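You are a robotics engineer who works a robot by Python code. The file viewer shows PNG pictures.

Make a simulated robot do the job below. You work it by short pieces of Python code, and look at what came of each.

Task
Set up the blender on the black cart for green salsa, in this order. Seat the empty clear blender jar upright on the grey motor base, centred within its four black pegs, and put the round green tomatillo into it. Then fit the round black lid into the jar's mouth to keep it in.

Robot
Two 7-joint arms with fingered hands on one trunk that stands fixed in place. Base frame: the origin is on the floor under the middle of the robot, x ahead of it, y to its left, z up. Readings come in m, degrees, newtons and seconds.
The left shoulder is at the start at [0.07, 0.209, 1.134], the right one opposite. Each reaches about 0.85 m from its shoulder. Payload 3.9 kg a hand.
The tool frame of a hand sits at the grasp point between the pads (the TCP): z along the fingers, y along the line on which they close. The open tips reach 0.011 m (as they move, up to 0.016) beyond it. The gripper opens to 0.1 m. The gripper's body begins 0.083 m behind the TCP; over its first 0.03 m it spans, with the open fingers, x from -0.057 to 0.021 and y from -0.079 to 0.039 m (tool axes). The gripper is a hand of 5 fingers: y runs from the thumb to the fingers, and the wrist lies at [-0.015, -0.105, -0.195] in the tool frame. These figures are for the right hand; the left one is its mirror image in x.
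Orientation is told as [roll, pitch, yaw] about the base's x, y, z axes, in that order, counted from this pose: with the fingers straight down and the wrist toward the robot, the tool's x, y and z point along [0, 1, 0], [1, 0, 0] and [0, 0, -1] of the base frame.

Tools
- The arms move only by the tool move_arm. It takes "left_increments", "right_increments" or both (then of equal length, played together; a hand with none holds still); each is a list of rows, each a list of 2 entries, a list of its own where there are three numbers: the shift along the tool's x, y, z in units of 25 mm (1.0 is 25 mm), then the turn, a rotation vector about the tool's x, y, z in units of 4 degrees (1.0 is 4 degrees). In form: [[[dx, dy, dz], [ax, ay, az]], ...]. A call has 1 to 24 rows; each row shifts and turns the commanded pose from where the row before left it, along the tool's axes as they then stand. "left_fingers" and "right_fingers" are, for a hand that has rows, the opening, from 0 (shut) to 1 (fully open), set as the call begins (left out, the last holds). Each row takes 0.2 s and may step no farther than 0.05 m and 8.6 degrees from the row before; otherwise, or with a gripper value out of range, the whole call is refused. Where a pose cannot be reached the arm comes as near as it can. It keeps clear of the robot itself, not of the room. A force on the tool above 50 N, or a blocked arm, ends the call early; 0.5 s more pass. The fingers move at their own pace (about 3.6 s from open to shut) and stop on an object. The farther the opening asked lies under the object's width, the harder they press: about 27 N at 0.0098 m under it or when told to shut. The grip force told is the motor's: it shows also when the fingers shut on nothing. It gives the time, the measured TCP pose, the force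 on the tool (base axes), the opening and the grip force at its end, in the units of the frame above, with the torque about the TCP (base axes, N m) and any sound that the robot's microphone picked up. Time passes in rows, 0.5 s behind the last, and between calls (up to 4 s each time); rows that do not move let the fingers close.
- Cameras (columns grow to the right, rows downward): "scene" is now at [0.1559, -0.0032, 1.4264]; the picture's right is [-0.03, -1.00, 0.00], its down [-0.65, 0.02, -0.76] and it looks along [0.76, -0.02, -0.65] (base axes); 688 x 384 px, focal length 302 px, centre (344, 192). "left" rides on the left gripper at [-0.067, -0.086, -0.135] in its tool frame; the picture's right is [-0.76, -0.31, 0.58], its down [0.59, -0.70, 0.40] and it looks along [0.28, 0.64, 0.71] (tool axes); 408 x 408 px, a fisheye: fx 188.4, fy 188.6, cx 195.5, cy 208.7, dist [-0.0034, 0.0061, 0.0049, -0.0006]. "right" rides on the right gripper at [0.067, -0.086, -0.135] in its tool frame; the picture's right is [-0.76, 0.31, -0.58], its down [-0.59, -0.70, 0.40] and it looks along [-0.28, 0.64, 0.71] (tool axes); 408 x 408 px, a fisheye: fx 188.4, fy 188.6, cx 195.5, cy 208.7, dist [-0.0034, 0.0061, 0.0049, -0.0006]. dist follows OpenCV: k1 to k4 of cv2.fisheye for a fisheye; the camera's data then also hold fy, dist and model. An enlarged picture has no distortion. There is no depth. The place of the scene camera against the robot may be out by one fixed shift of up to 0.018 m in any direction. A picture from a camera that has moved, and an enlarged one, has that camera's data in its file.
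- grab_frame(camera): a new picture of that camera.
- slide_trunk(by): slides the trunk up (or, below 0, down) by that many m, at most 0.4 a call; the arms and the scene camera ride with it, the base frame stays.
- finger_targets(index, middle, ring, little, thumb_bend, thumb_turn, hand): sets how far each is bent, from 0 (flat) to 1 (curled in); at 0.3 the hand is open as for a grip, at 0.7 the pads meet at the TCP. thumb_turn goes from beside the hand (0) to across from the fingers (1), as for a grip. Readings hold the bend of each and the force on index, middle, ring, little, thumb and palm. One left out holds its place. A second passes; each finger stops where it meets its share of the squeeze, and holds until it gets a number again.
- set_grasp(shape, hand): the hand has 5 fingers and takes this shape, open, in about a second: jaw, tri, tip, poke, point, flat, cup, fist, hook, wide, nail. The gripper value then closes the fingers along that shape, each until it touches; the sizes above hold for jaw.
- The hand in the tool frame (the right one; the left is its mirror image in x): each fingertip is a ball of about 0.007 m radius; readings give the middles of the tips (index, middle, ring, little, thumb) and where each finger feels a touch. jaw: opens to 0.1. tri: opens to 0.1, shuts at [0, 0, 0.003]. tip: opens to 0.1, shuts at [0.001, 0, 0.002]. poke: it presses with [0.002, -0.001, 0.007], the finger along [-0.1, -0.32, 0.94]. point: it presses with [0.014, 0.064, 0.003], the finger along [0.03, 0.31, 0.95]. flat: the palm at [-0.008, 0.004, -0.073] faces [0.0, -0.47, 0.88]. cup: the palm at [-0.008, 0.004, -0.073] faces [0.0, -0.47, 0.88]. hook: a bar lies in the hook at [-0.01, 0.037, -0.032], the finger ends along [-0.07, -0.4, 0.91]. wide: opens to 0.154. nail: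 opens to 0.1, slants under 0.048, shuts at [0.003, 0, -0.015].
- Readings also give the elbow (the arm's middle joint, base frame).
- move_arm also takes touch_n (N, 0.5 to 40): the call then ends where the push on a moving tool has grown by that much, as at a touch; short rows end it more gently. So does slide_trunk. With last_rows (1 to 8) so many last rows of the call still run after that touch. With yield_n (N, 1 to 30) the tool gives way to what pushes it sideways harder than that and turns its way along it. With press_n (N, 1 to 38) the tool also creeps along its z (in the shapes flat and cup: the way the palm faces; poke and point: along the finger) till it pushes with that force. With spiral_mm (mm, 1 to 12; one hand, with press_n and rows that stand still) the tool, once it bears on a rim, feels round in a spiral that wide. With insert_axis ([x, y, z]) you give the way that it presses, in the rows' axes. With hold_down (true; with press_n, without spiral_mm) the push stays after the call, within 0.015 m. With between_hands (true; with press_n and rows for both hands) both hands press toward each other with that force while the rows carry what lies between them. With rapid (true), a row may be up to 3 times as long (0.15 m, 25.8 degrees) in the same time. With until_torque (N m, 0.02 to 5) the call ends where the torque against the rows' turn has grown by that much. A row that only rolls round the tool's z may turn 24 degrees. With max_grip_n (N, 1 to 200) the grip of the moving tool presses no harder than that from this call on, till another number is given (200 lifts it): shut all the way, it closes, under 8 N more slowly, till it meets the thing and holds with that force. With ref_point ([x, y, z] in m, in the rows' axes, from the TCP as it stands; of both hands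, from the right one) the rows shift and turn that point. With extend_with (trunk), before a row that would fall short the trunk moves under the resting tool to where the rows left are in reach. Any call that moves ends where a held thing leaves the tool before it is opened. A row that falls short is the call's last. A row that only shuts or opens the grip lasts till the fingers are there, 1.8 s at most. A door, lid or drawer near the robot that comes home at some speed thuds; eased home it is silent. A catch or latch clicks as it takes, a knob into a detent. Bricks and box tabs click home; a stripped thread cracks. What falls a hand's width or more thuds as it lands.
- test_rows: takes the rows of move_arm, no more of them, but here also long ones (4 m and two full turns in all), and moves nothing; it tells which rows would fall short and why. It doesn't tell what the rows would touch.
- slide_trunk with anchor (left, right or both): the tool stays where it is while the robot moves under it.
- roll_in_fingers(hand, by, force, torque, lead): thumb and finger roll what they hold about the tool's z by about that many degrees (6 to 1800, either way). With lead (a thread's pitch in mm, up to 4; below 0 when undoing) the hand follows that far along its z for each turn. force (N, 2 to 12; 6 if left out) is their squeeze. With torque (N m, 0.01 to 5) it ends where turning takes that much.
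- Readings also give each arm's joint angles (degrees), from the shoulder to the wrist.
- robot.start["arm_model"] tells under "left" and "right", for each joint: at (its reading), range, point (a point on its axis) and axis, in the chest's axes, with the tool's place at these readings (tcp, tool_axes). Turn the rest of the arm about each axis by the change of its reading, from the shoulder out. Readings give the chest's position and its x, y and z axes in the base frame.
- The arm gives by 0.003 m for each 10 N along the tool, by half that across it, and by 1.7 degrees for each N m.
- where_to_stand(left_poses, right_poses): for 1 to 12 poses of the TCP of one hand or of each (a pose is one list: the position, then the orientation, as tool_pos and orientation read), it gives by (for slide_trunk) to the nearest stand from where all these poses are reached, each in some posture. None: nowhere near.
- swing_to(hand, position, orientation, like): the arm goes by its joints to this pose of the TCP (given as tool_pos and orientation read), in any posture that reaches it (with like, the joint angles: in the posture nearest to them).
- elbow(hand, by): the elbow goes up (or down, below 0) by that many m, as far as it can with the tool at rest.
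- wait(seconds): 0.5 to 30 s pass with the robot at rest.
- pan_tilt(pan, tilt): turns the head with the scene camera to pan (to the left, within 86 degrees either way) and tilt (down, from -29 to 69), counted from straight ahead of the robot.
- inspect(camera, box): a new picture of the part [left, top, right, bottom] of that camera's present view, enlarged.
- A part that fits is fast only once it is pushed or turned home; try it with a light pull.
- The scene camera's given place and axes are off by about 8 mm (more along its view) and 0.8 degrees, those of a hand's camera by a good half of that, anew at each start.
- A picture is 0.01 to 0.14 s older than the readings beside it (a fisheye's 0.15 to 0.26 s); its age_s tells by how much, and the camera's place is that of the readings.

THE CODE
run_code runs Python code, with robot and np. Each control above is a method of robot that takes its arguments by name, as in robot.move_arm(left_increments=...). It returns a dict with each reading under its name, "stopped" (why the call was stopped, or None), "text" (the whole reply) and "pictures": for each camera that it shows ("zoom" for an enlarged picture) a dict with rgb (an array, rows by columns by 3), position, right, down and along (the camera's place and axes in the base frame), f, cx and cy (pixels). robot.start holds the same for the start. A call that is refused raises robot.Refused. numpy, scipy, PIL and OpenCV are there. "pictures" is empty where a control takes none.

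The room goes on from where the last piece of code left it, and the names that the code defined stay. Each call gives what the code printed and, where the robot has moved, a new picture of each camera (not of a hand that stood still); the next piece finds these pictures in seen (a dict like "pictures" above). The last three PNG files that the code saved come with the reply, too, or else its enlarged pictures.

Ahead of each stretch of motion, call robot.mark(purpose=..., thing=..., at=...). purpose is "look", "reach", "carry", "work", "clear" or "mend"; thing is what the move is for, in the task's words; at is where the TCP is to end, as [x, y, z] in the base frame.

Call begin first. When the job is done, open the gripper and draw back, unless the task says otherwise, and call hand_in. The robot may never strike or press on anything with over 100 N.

Request:
begin()

```text
The code runs in /workdir/runs/start0.
t: 0.0
left_tool_pos: [0.3807, 0.2029, 1.3541]
left_orientation: [0.0, 0.0, -0.1]
left_wrist_force: [0.3, 0.3, -0.1]
left_wrist_torque: [-0.02, 0.0, -0.01]
left_grip_width: 0.0997
left_finger_force: 0.2
left_shape: jaw
left_bend: [0.3, 0.3, 0.3, 0.3, 0.3, 0.98]
left_finger forces: [0.0, 0.0, 0.0, 0.0, 0.1, 0.0]
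left_fingertips: [[-0.0058, 0.0546, -0.0004], [0.0103, 0.0566, 0.0036], [0.0277, 0.0581, -0.0003], [0.0424, 0.0527, -0.0206], [0.0001, -0.058, 0.003]]
left_joint angles: [169.6, 51.9, 69.7, 95.8, -18.3, -126.8, 87.0]
left_elbow: [0.1161, 0.4199, 1.3294]
right_tool_pos: [0.441, -0.2344, 1.3592]
right_orientation: [0.0, 0.0, 0.1]
right_wrist_force: [-0.2, 0.6, 0.3]
right_wrist_torque: [0.03, -0.03, -0.02]
right_grip_width: 0.0998
right_finger_force: 0.0
right_shape: jaw
right_bend: [0.3, 0.3, 0.3, 0.3, 0.3, 0.98]
right_finger forces: [0.0, 0.0, 0.0, 0.1, 0.0, 0.1]
right_fingertips: [[0.0058, 0.0556, 0.0005], [-0.0102, 0.0569, 0.0047], [-0.0279, 0.057, -0.001], [-0.043, 0.0518, -0.0214], [0.0004, -0.0582, 0.0034]]
right_joint angles: [145.4, 51.5, 93.3, 85.9, 47.5, 138.8, 163.4]
right_elbow: [0.1837, -0.4168, 1.3005]
trunk travel left (down, up): [-0.775, 0.065]
chest position: [0.0003, -0.0011, 1.1332]
chest axes: [[1.0, 0.0, 0.0], [0.0, 1.0, 0.0], [0.0, 0.0, 1.0]]
head pan, tilt: [-1.7, 40.9]
at 0 s; pictures: scene, right, left
```

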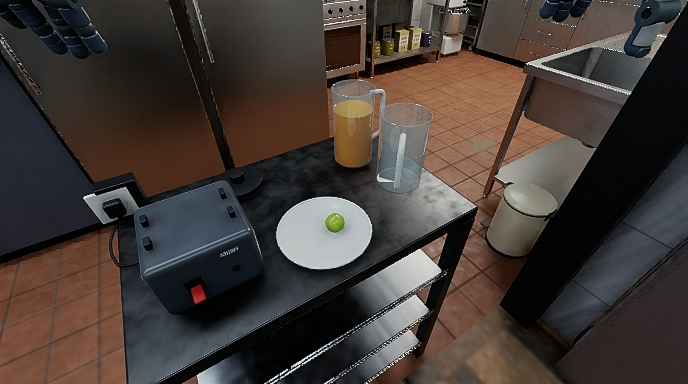

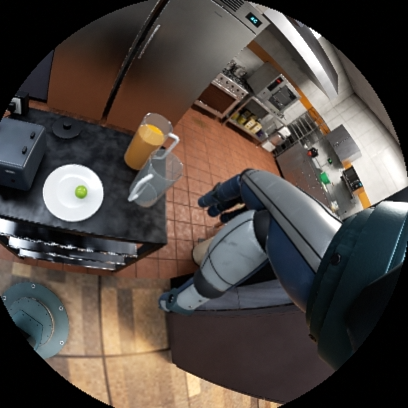

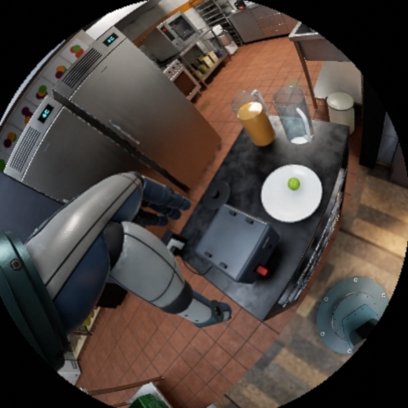

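```python
from PIL import Image
import json
S=robot.start
print(S.keys())
for k,p in S['pictures'].items():
    print(k,{a:b for a,b in p.items() if a!='rgb'})
print(S['arm_model'])
Z={}
def zoom(name,cam,box):
    r=robot.inspect(camera=cam,box=box)
    p=r['pictures']['zoom']; Z[name]=p
    Image.fromarray(p['rgb']).save(name+'.png')
    print(name,p['rgb'].shape,{a:b for a,b in p.items() if a!='rgb'})
    return p
zoom('s_jar','scene',[320,70,450,200])
zoom('s_base','scene',[120,160,280,320])
zoom('s_lid','scene',[205,150,275,220])
```

```text
dict_keys(['stopped', 'text', 't', 'left_tool_pos', 'left_orientation', 'left_wrist_force', 'left_wrist_torque', 'left_grip_width', 'left_finger_force', 'left_shape', 'left_bend', 'left_finger forces', 'left_fingertips', 'left_joint angles', 'left_elbow', 'right_tool_pos', 'right_orientation', 'right_wrist_force', 'right_wrist_torque', 'right_grip_width', 'right_finger_force', 'right_shape', 'right_bend', 'right_finger forces', 'right_fingertips', 'right_joint angles', 'right_elbow', 'trunk travel left (down, up)', 'chest position', 'chest axes', 'head pan, tilt', 'pictures', 'arm_model'])
scene {'position': array([ 0.1559, -0.0032,  1.4264]), 'right': array([-0.0304, -0.9995,  0.    ]), 'down': array([-0.6545,  0.0199, -0.7558]), 'along': array([ 0.7554, -0.023 , -0.6548]), 'f': 302.1, 'cx': 344.0, 'cy': 192.0, 'age_s': 0.042}
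right {'position': array([ 0.3559, -0.1685,  1.4943]), 'right': array([ 0.3073, -0.7568,  0.5769]), 'down': array([-0.7031, -0.5892, -0.3983]), 'along': array([ 0.6413, -0.2831, -0.7132]), 'f': 188.4, 'cx': 195.5, 'cy': 208.7, 'fy': 188.6, 'dist': array([-0.0034,  0.0061,  0.0049, -0.0006]), 'model': 'fisheye', 'age_s': 0.189}
left {'position': array([0.2954, 0.1372, 1.4885]), 'right': array([-0.3078, -0.7575, -0.5759]), 'down': array([-0.7028,  0.5889, -0.399 ]), 'along': array([ 0.6413,  0.2819, -0.7137]), 'f': 188.4, 'cx': 195.5, 'cy': 208.7, 'fy': 188.6, 'dist': array([-0.0034,  0.0061,  0.0049, -0.0006]), 'model': 'fisheye', 'age_s': 0.221}
{'left': {'at': [169.6, 51.91, 69.67, 95.84, -18.29, -126.83, 86.99], 'range': [[-66.0, 170.0], [-23.0, 147.0], [-147.0, 147.0], [2.0, 144.0], [-164.0, 164.0], [-164.0, 164.0], [-172.0, 172.0]], 'point': [[0.07, 0.1395, 0.0], [0.07, 0.2087, 0.0], [0.0796, 0.2768, 0.0525], [0.1162, 0.4183, 0.1945], [0.1706, 0.3692, 0.2789], [0.2763, 0.219, 0.4158], [0.3094, 0.2189, 0.3719]], 'axis': [[0.0, -1.0, 0.0], [-0.9836, 0.0, 0.1805], [-0.1114, -0.787, -0.6068], [0.8729, 0.2144, -0.4383], [-0.4612, 0.6556, -0.5979], [-0.9916, -0.0451, -0.1211], [-0.6019, 0.0008, 0.7985]], 'slides': [False, False, False, False, False, False, False], 'tcp': [0.3815, 0.2038, 0.2209], 'tool_axes': [[0.0005, 1.0, -0.0006], [1.0, -0.0005, 0.0001], [0.0001, -0.0006, -1.0]]}, 'right': {'at': [145.42, 51.45, 93.26, 85.89, 47.54, 138.78, 163.41], 'range': [[-66.0, 170.0], [-23.0, 147.0], [-147.0, 147.0], [2.0, 144.0], [-164.0, 164.0], [-164.0, 164.0], [-172.0, 172.0]], 'point': [[0.07, -0.1395, 0.0], [0.07, -0.2087, 0.0], [0.1005, -0.2763, 0.0444], [0.1836, -0.4156, 0.1679], [0.2386, -0.3792, 0.2582], [0.335, -0.2499, 0.4209], [0.3681, -0.2499, 0.3769]], 'axis': [[0.0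, -1.0, 0.0], [0.8233, 0.0, -0.5676], [0.3537, -0.7821, 0.5131], [-0.8472, -0.0354, 0.5301], [0.4207, 0.5645, 0.7102], [0.4985, 0.8299, -0.2507], [0.6019, -0.0001, -0.7986]], 'slides': [False, False, False, False, False, False, False], 'tcp': [0.4402, -0.2349, 0.2259], 'tool_axes': [[0.0, 1.0, -0.0001], [1.0, 0.0, 0.0001], [0.0001, -0.0001, -1.0]]}}
s_jar (384, 688, 3) {'position': array([ 0.1559, -0.0032,  1.4264]), 'right': array([-0.0304, -0.9995,  0.    ]), 'down': array([-0.6545,  0.0199, -0.7558]), 'along': array([ 0.7554, -0.023 , -0.6548]), 'f': 892.2, 'cx': 222.9, 'cy': 360.4, 'age_s': 0.042}
s_base (384, 688, 3) {'position': array([ 0.1559, -0.0032,  1.4264]), 'right': array([-0.0304, -0.9995,  0.    ]), 'down': array([-0.6545,  0.0199, -0.7558]), 'along': array([ 0.7554, -0.023 , -0.6548]), 'f': 724.9, 'cx': 689.6, 'cy': 76.8, 'age_s': 0.042}
s_lid (384, 688, 3) {'position': array([ 0.1559, -0.0032,  1.4264]), 'right': array([-0.0304, -0.9995,  0.    ]), 'down': array([-0.6545,  0.0199, -0.7558]), 'along': array([ 0.7554, -0.023 , -0.6548]), 'f': 1657.0, 'cx': 914.5, 'cy': 230.4, 'age_s': 0.042}
at 0 s; pictures: s_jar.png, s_base.png, s_lid.png
```

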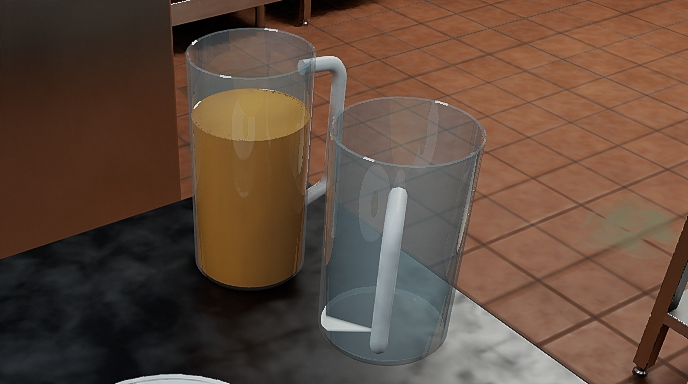

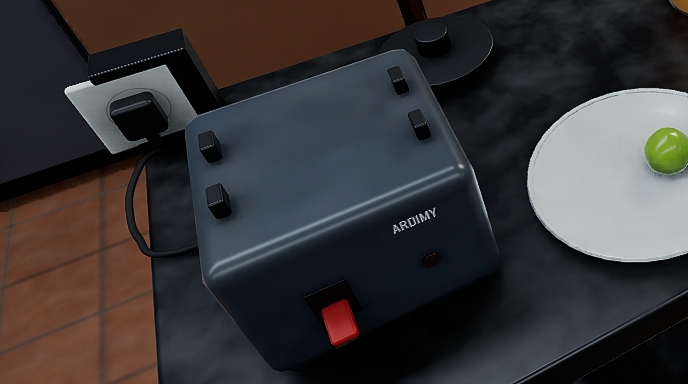

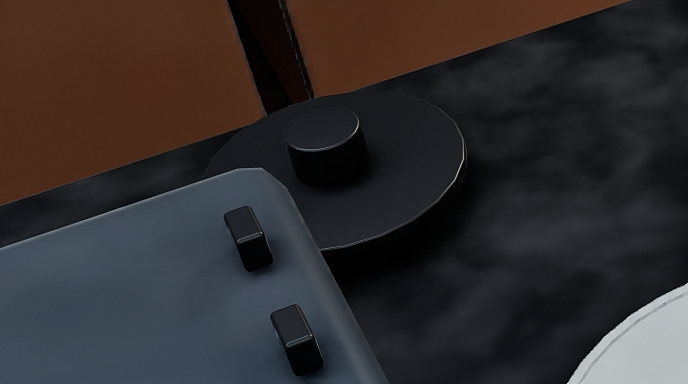

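```python
zoom('r_jar','right',[110,105,215,215])
zoom('l_jar','left',[225,70,325,160])
zoom('l_base','left',[185,170,295,290])
```

```text
r_jar (408, 408, 3) {'position': array([ 0.3559, -0.1685,  1.4943]), 'right': array([ 0.3073, -0.7568,  0.5769]), 'down': array([-0.7031, -0.5892, -0.3983]), 'along': array([ 0.6413, -0.2831, -0.7132]), 'f': 581.0, 'cx': 330.0, 'cy': 386.8, 'age_s': 0.189}
l_jar (408, 408, 3) {'position': array([0.2954, 0.1372, 1.4885]), 'right': array([-0.3078, -0.7575, -0.5759]), 'down': array([-0.7028,  0.5889, -0.399 ]), 'along': array([ 0.6413,  0.2819, -0.7137]), 'f': 453.0, 'cx': -73.4, 'cy': 521.7, 'age_s': 0.221}
l_base (408, 408, 3) {'position': array([0.2954, 0.1372, 1.4885]), 'right': array([-0.3078, -0.7575, -0.5759]), 'down': array([-0.7028,  0.5889, -0.399 ]), 'along': array([ 0.6413,  0.2819, -0.7137]), 'f': 549.0, 'cx': 47.6, 'cy': 126.4, 'age_s': 0.221}
at 0 s; pictures: r_jar.png, l_jar.png, l_base.png
```

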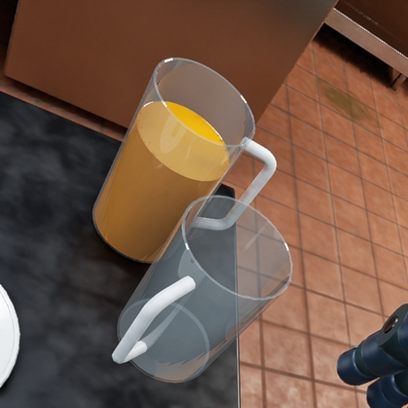

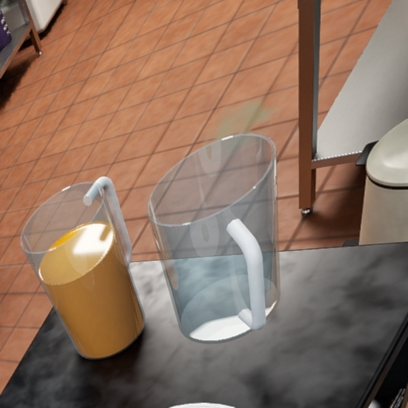

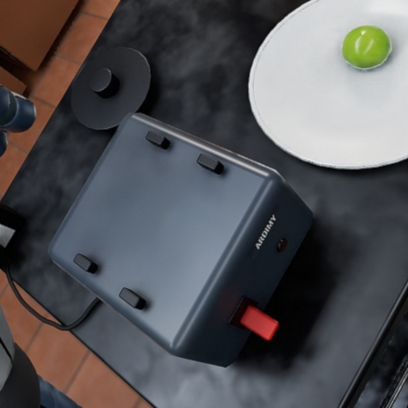

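```python
zoom('r_base','right',[0,105,110,225])
zoom('l_plate','left',[255,155,330,230])
zoom('s_plate','scene',[270,185,380,275])
```

```text
r_base (408, 408, 3) {'position': array([ 0.3559, -0.1685,  1.4943]), 'right': array([ 0.3073, -0.7568,  0.5769]), 'down': array([-0.7031, -0.5892, -0.3983]), 'along': array([ 0.6413, -0.2831, -0.7132]), 'f': 178.7, 'cx': 383.0, 'cy': 383.0, 'age_s': 0.189}
l_plate (408, 408, 3) {'position': array([0.2954, 0.1372, 1.4885]), 'right': array([-0.3078, -0.7575, -0.5759]), 'down': array([-0.7028,  0.5889, -0.399 ]), 'along': array([ 0.6413,  0.2819, -0.7137]), 'f': 717.1, 'cx': -235.2, 'cy': 282.9, 'age_s': 0.221}
s_plate (384, 688, 3) {'position': array([ 0.1559, -0.0032,  1.4264]), 'right': array([-0.0304, -0.9995,  0.    ]), 'down': array([-0.6545,  0.0199, -0.7558]), 'along': array([ 0.7554, -0.023 , -0.6548]), 'f': 1288.7, 'cx': 425.1, 'cy': 29.9, 'age_s': 0.042}
at 0 s; pictures: r_base.png, l_plate.png, s_plate.png
```

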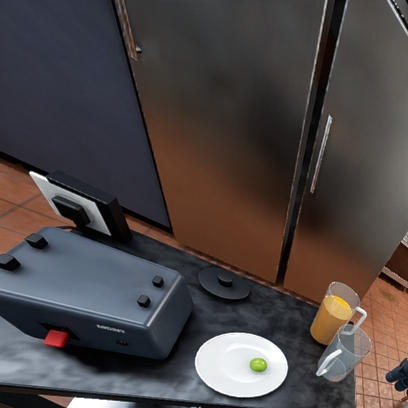

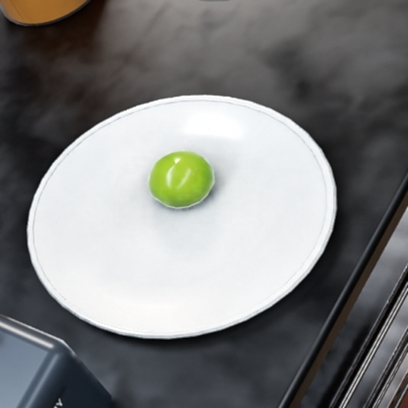

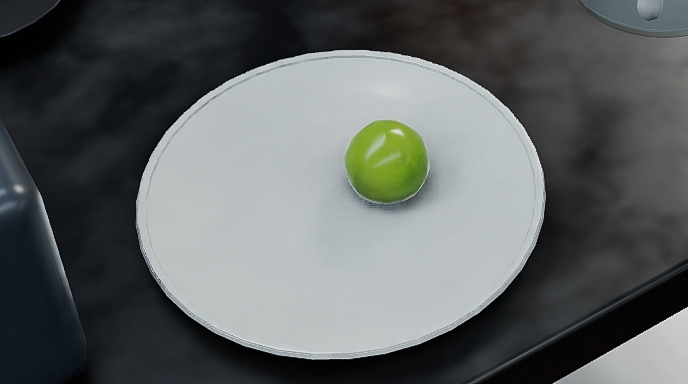

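```python
import cv2
from scipy.optimize import least_squares
from scipy.spatial.transform import Rotation as Rot, Slerp
np.set_printoptions(precision=4,suppress=True,linewidth=160)
def ray(p,uv):
    u,v=uv
    if p.get('model')=='fisheye':
        K=np.array([[p['f'],0,p['cx']],[0,p['fy'],p['cy']],[0,0,1.]])
        x,y=cv2.fisheye.undistortPoints(np.array([[[u,v]]],float),K,np.array(p['dist']))[0,0]
    else:
        x=(u-p['cx'])/p['f']; y=(v-p['cy'])/p['f']
    d=p['along']+x*p['right']+y*p['down']
    return np.array(p['position']),d/np.linalg.norm(d)
def proj(p,X):
    X=np.atleast_2d(X)-p['position']
    c=np.stack([X@p['right'],X@p['down'],X@p['along']],1)
    if p.get('model')=='fisheye':
        r=np.hypot(c[:,0],c[:,1]); th=np.arctan2(r,c[:,2]); k=p['dist']
        td=th*(1+k[0]*th**2+k[1]*th**4+k[2]*th**6+k[3]*th**8)
        return np.stack([p['cx']+p['f']*td*c[:,0]/r,p['cy']+p['fy']*td*c[:,1]/r],1)
    return np.stack([p['cx']+p['f']*c[:,0]/c[:,2],p['cy']+p['f']*c[:,1]/c[:,2]],1)
def tri(obs):
    A=np.zeros((3,3));b=np.zeros(3);rs=[]
    for p,uv in obs:
        if isinstance(p,str): p=Z[p]
        o,d=ray(p,uv);M=np.eye(3)-np.outer(d,d);A+=M;b+=M@o;rs.append((o,M))
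    X=np.linalg.solve(A,b)
    return X,[round(float(np.linalg.norm(M@(X-o))),4) for o,M in rs]
def onz(p,uv,z):
    if isinstance(p,str): p=Z[p]
    o,d=ray(p,uv);return o+d*(z-o[2])/d[2]
print('tom',tri([('s_plate',(387,162)),('l_plate',(181.5,180)),('r_base',(258.5,365))]))
print('knob',tri([('s_lid',(322,129)),('l_base',(100,80)),('r_base',(225,277))]))
print('pegA',tri([('s_lid',(243,223)),('l_base',(155,138)),('r_base',(157,279))]))
print('pegB',tri([('s_lid',(292,324)),('l_base',(207,161)),('r_base',(143,298))]))
print('pegC',tri([('s_base',(206,139)),('l_base',(82,262)),('r_base',(33,238))]))
print('pegD',tri([('s_base',(215,193)),('l_base',(129,297)),('r_base',(4,259))]))
zoom('r_base2','right',[15,110,90,165])
zoom('r_plate','right',[55,170,105,215])
zoom('l_lid','left',[200,172,240,212])
```

```text
tom (array([ 0.621 , -0.002 ,  0.9243]), [0.0072, 0.0043, 0.0054])
knob (array([0.8105, 0.2613, 0.9271]), [0.0079, 0.0024, 0.0057])
pegA (array([0.6024, 0.2157, 1.0429]), [0.0059, 0.004, 0.0042])
pegB (array([0.5493, 0.1858, 1.045 ]), [0.0048, 0.0047, 0.0035])
pegC (array([0.5378, 0.339 , 1.0387]), [0.0048, 0.0041, 0.0037])
pegD (array([0.4843, 0.3084, 1.0403]), [0.0043, 0.0053, 0.0037])
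r_base2 (408, 408, 3) {'position': array([ 0.3559, -0.1685,  1.4943]), 'right': array([ 0.3073, -0.7568,  0.5769]), 'down': array([-0.7031, -0.5892, -0.3983]), 'along': array([ 0.6413, -0.2831, -0.7132]), 'f': 407.8, 'cx': 669.1, 'cy': 440.6, 'age_s': 0.189}
r_plate (408, 408, 3) {'position': array([ 0.3559, -0.1685,  1.4943]), 'right': array([ 0.3073, -0.7568,  0.5769]), 'down': array([-0.7031, -0.5892, -0.3983]), 'along': array([ 0.6413, -0.2831, -0.7132]), 'f': 975.6, 'cx': 916.5, 'cy': 309.8, 'age_s': 0.189}
l_lid (408, 408, 3) {'position': array([0.2954, 0.1372, 1.4885]), 'right': array([-0.3078, -0.7575, -0.5759]), 'down': array([-0.7028,  0.5889, -0.399 ]), 'along': array([ 0.6413,  0.2819, -0.7137]), 'f': 1522.0, 'cx': -0.2, 'cy': 343.0, 'age_s': 0.221}
at 0 s; pictures: r_base2.png, r_plate.png, l_lid.png
```

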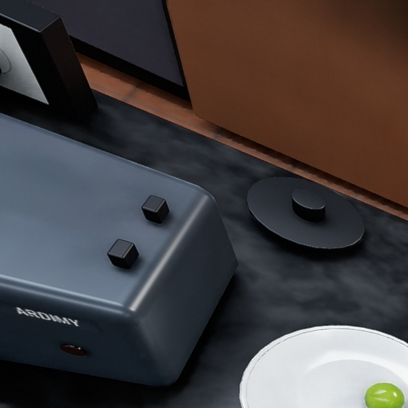

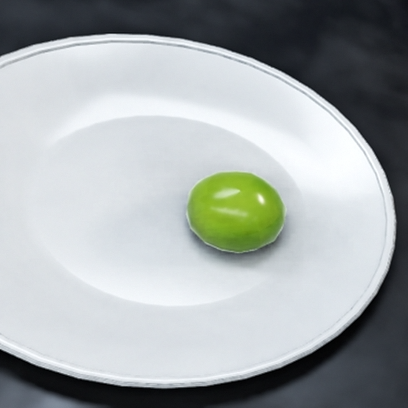

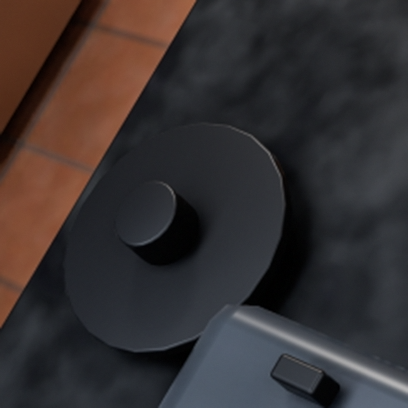

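```python
from PIL import ImageDraw
def show(name,out=None,box=None,s=2,gamma=1.0,pts=None,curves=None,grid=None):
    p=Z[name] if isinstance(name,str) else name
    im=p['rgb']
    if gamma!=1: im=(255*(im/255.)**gamma).astype(np.uint8)
    H,W=im.shape[:2]
    if box is None: box=(0,0,W,H)
    l,t,r,b=box
    I=Image.fromarray(im).crop(box).resize((int((r-l)*s),int((b-t)*s)),Image.BICUBIC)
    d=ImageDraw.Draw(I)
    if grid:
        for x in range((l//grid+1)*grid,r,grid):
            d.text(((x-l)*s+2,0),str(x),fill=(255,255,0))
            for y in range((t//grid+1)*grid,b,grid):
                X,Y=(x-l)*s,(y-t)*s
                d.line([X-2,Y,X+2,Y],fill=(255,255,0));d.line([X,Y-2,X,Y+2],fill=(255,255,0))
        for y in range((t//grid+1)*grid,b,grid): d.text((0,(y-t)*s+2),str(y),fill=(255,255,0))
    if pts is not None:
        for u,v in proj(p,np.array(pts)):
            X,Y=(u-l)*s,(v-t)*s; d.ellipse([X-2,Y-2,X+2,Y+2],outline=(255,0,0))
    if curves:
        for c in curves:
            for u,v in proj(p,np.array(c)):
                X,Y=(u-l)*s,(v-t)*s; d.ellipse([X-1,Y-1,X+1,Y+1],fill=(0,255,0))
    I.save((out or 'v_'+name)+'.png')
def zoom(name,cam,box):
    r=robot.inspect(camera=cam,box=box)
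    p=r['pictures']['zoom']; Z[name]=p
    return p
zoom('s_jar2','scene',[365,98,445,198]); show('s_jar2',box=(200,0,500,384),s=3,grid=20)
zoom('r_jar2','right',[124,146,188,210]); show('r_jar2',s=2.5,grid=20)
zoom('l_jar2','left',[262,80,326,146]); show('l_jar2',s=2.5,grid=20)
```

```text
at 0 s; pictures: v_s_jar2.png, v_r_jar2.png, v_l_jar2.png
```

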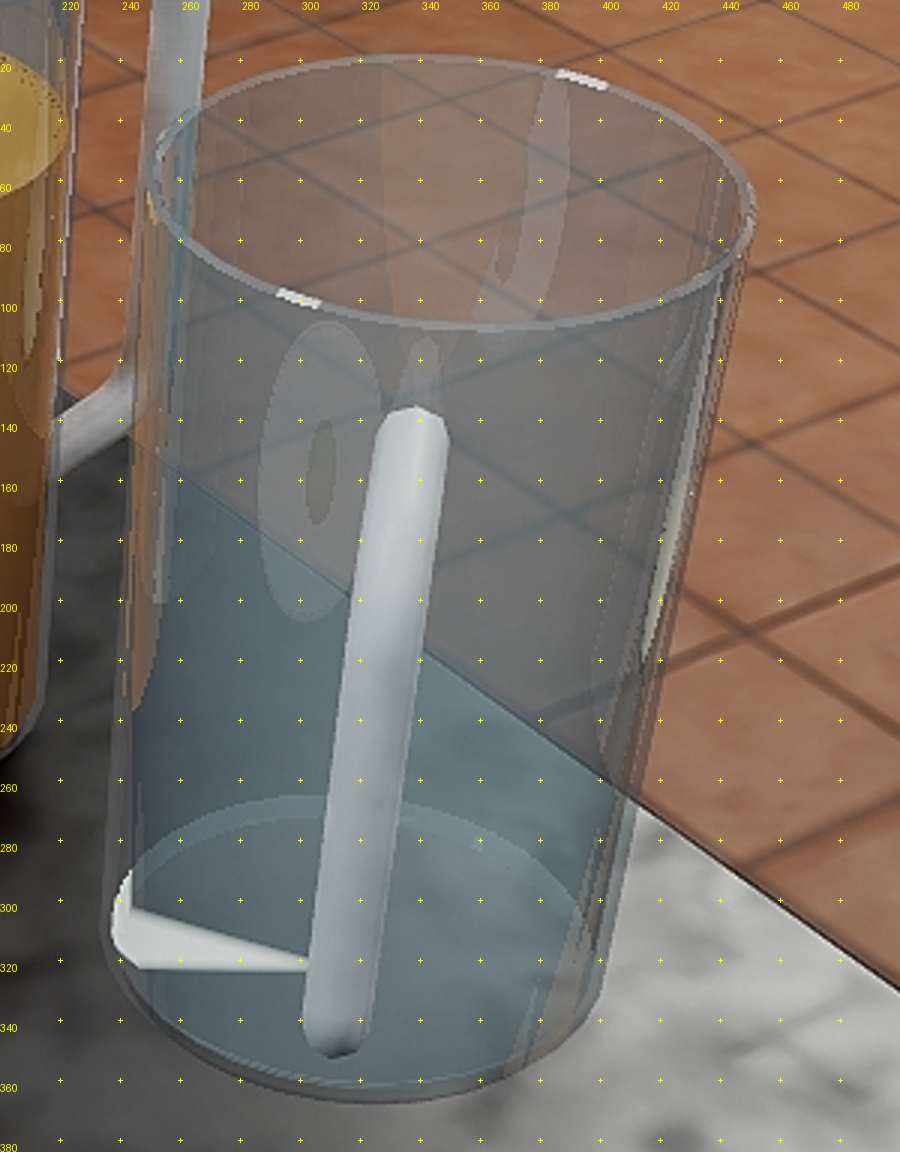

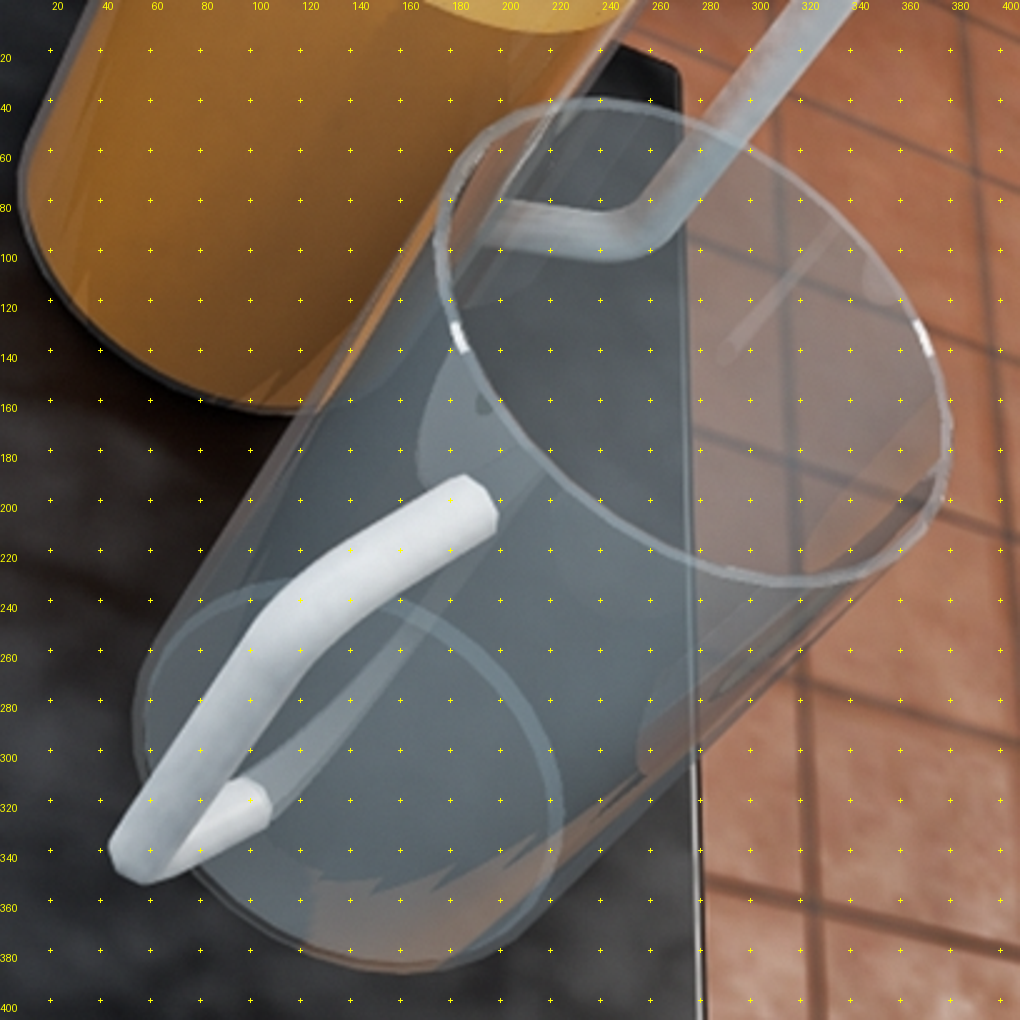

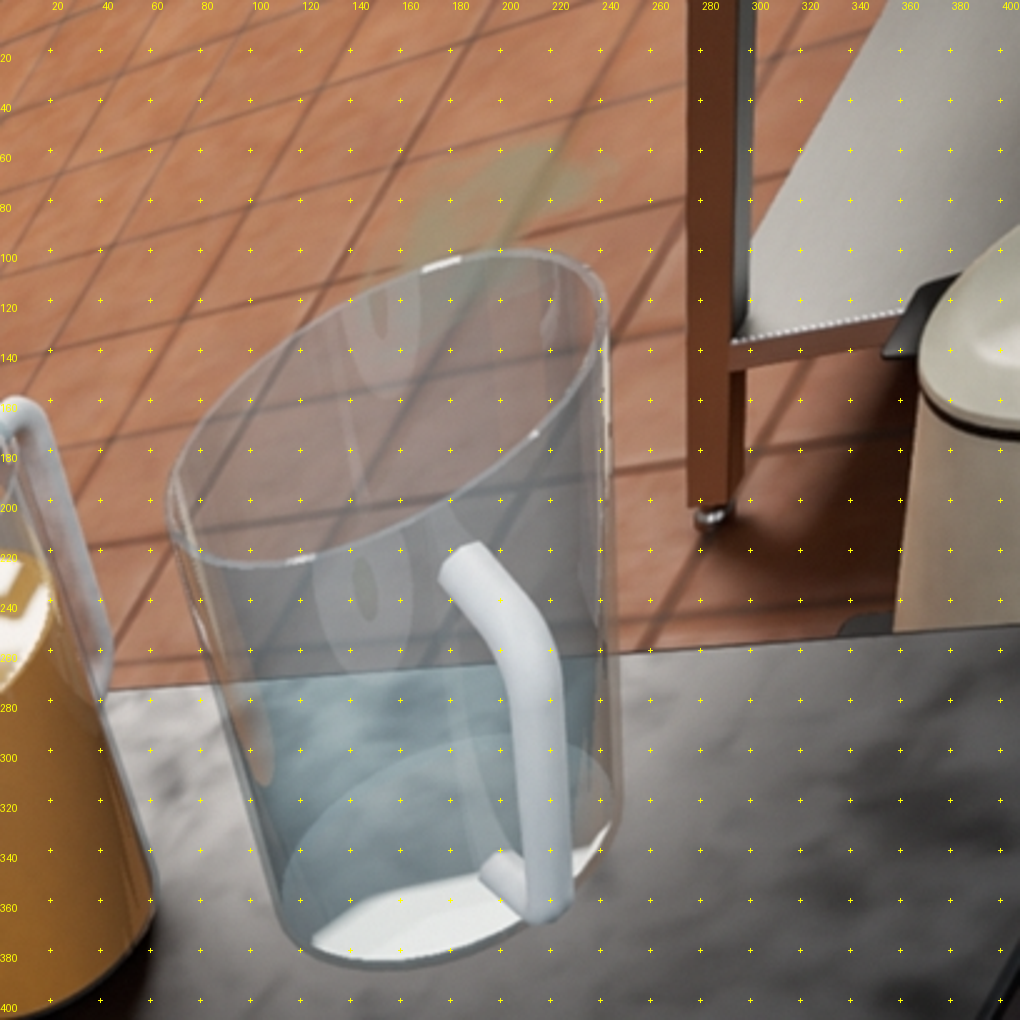

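```python
zoom('s_pegs','scene',[130,180,250,256]); show('s_pegs',s=2,gamma=0.6)
zoom('l_pegs','left',[198,204,258,270]); show('l_pegs',s=2.5,gamma=0.6)
zoom('r_pegs','right',[8,118,48,158]); show('r_pegs',s=2.5,gamma=0.6)
```

```text
at 0 s; pictures: v_s_pegs.png, v_l_pegs.png, v_r_pegs.png
```

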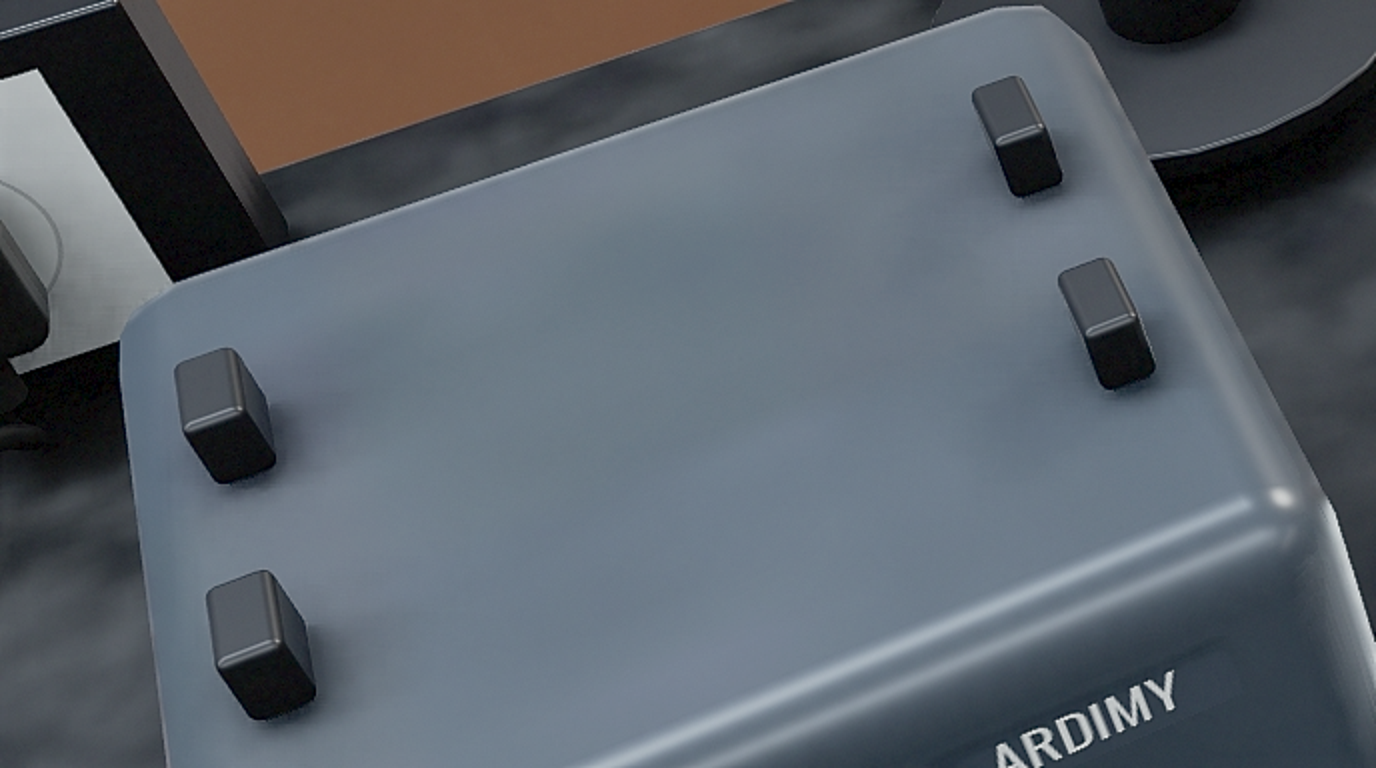

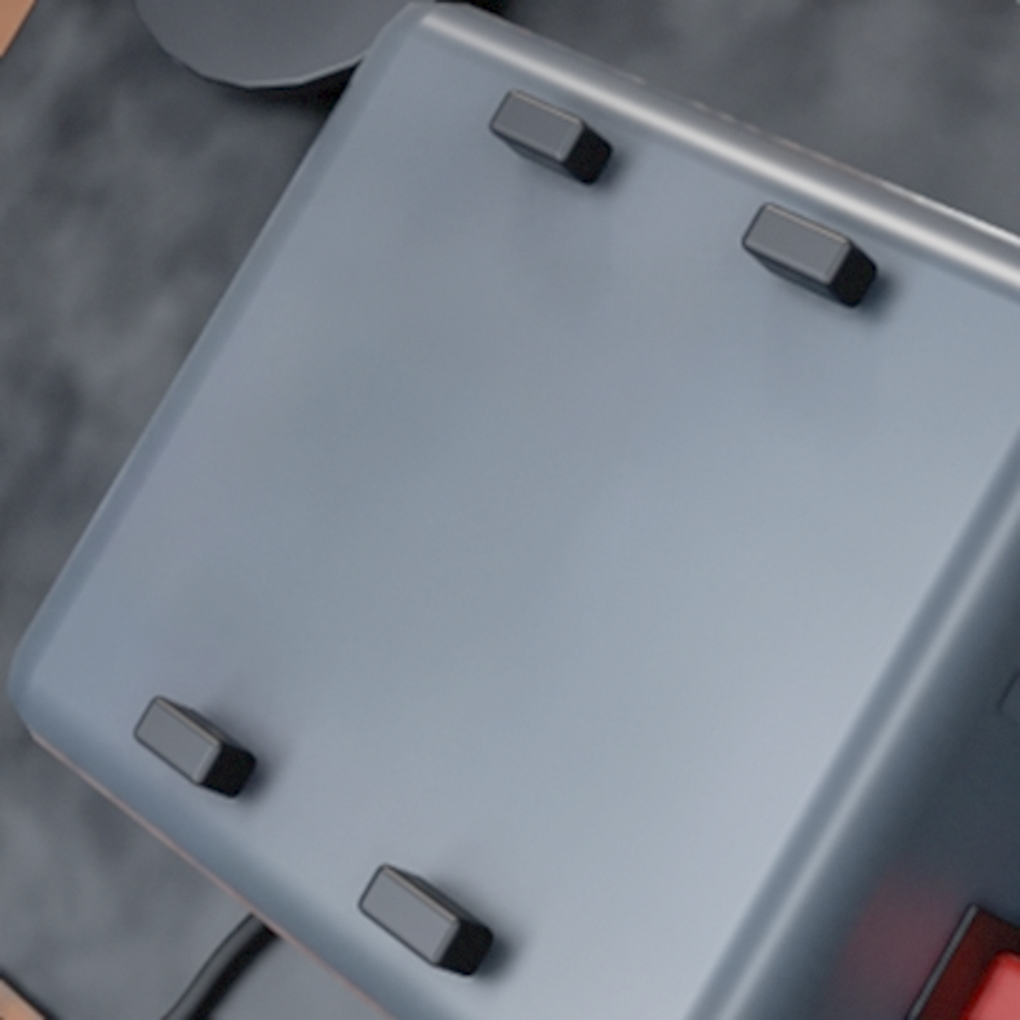

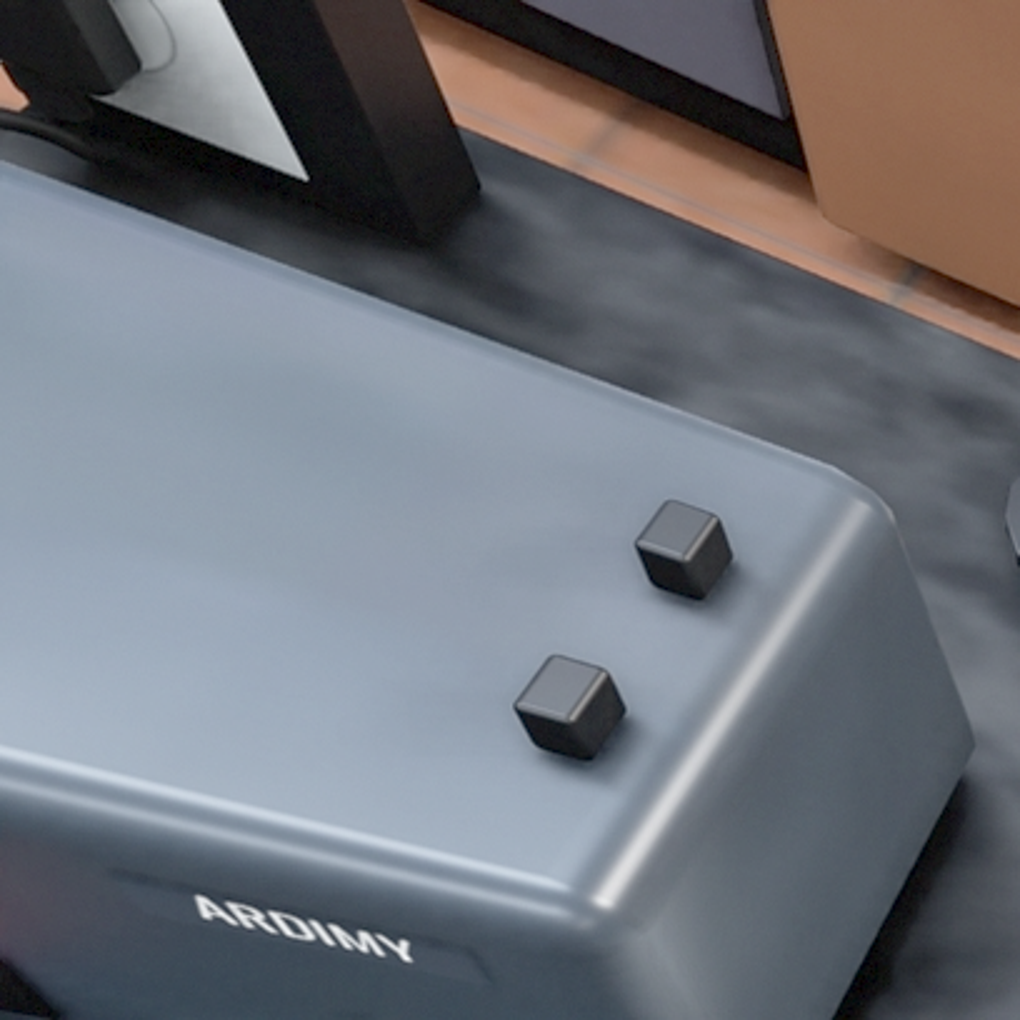

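```python
for k in ['scene','left','right']:
    Z[k[0]+'_0']=S['pictures'][k]
show('s_0',s=2.2,gamma=0.7);show('l_0',s=3,gamma=0.7);show('r_0',s=3,gamma=0.7)
```

```text
at 0 s; pictures: v_s_0.png, v_l_0.png, v_r_0.png
```

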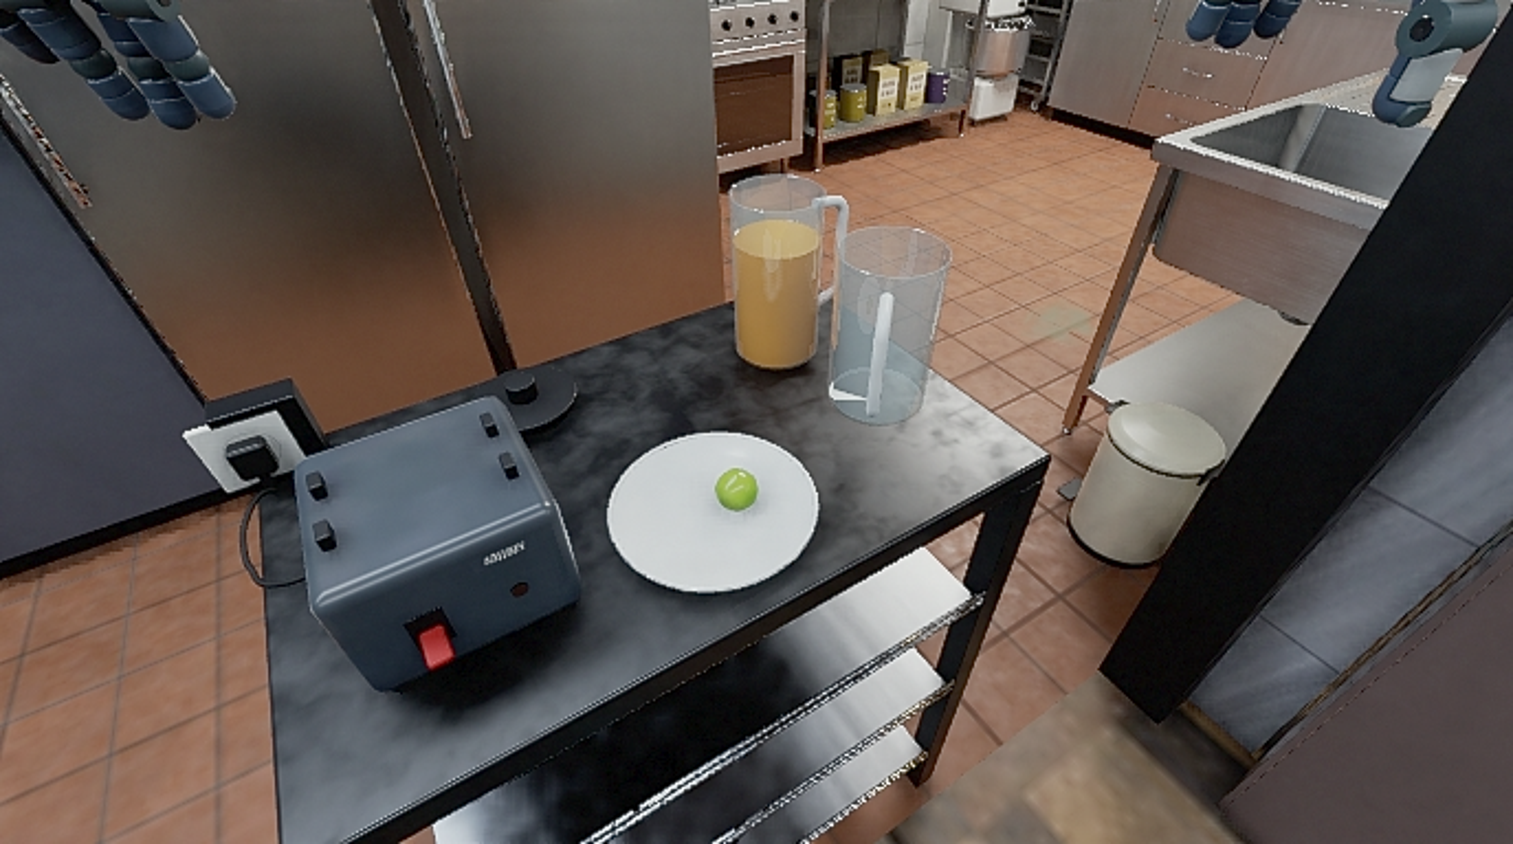

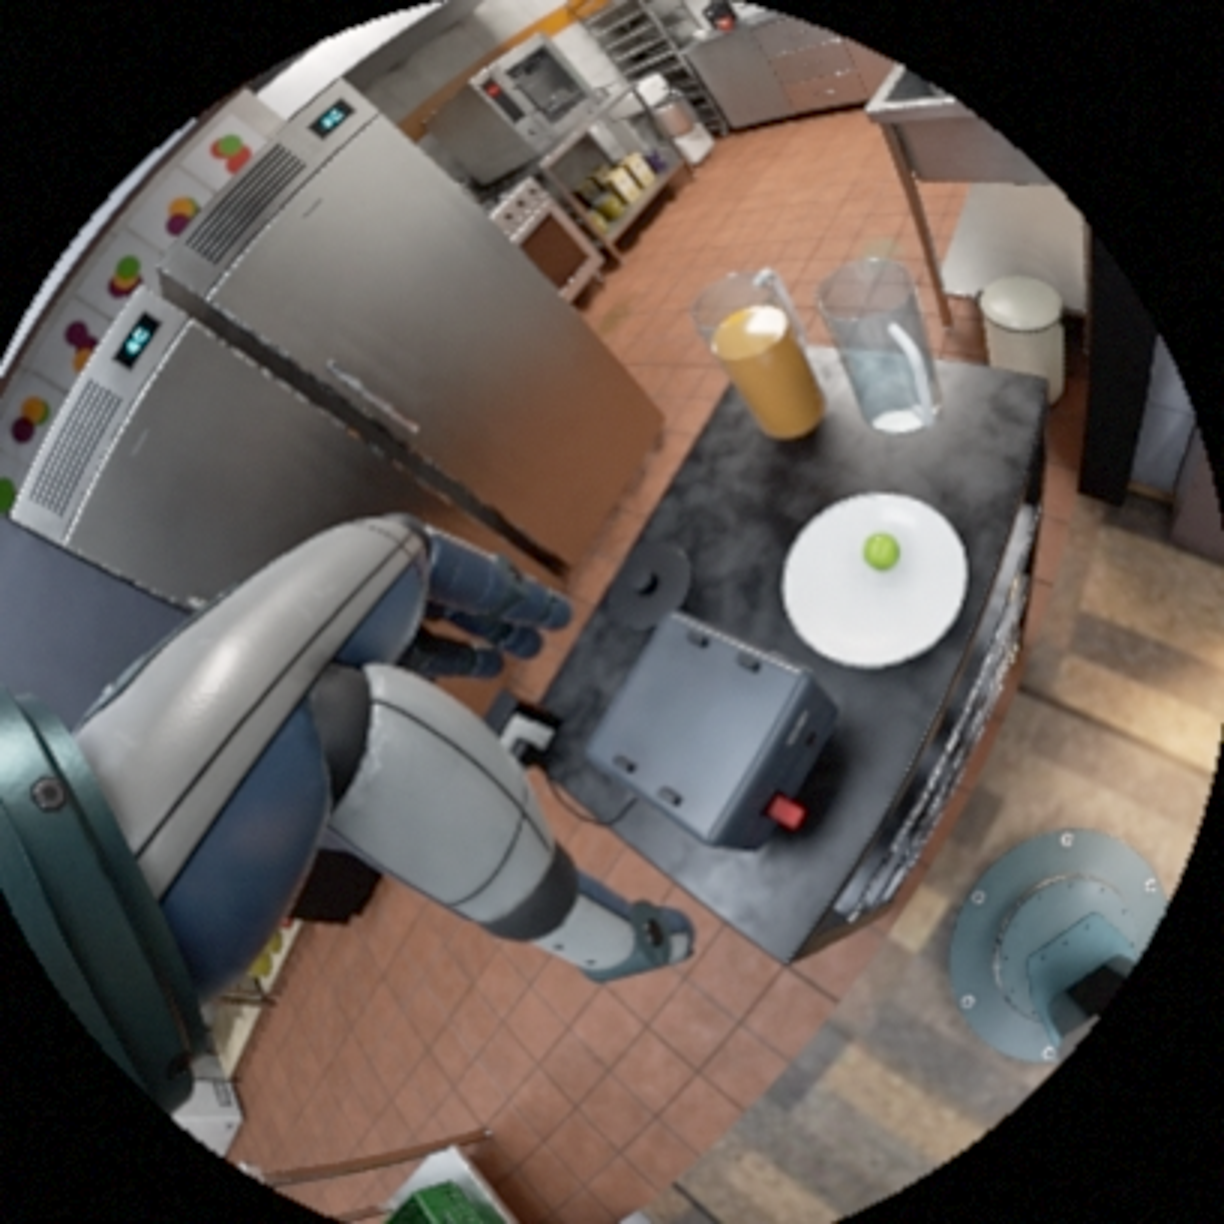

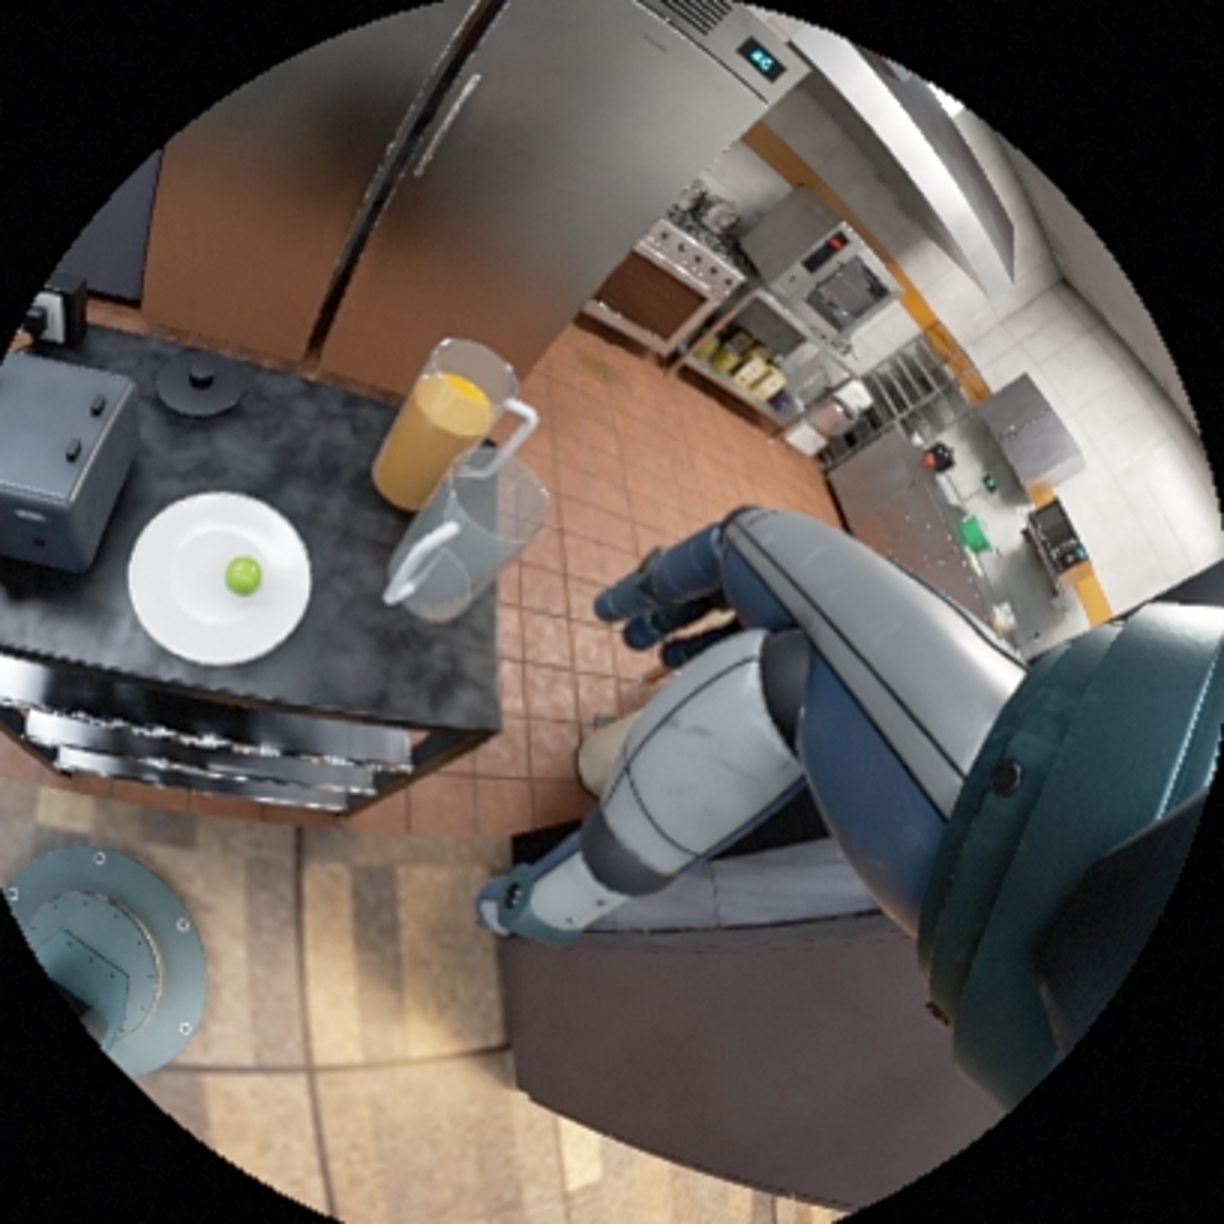

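```python
zoom('s_far','scene',[315,0,465,84]); show('s_far',s=2)
zoom('l_far','left',[160,25,245,105]); show('l_far',s=2.5)
zoom('r_far','right',[195,65,285,155]); show('r_far',s=2.5)
```

```text
at 0 s; pictures: v_s_far.png, v_l_far.png, v_r_far.png
```

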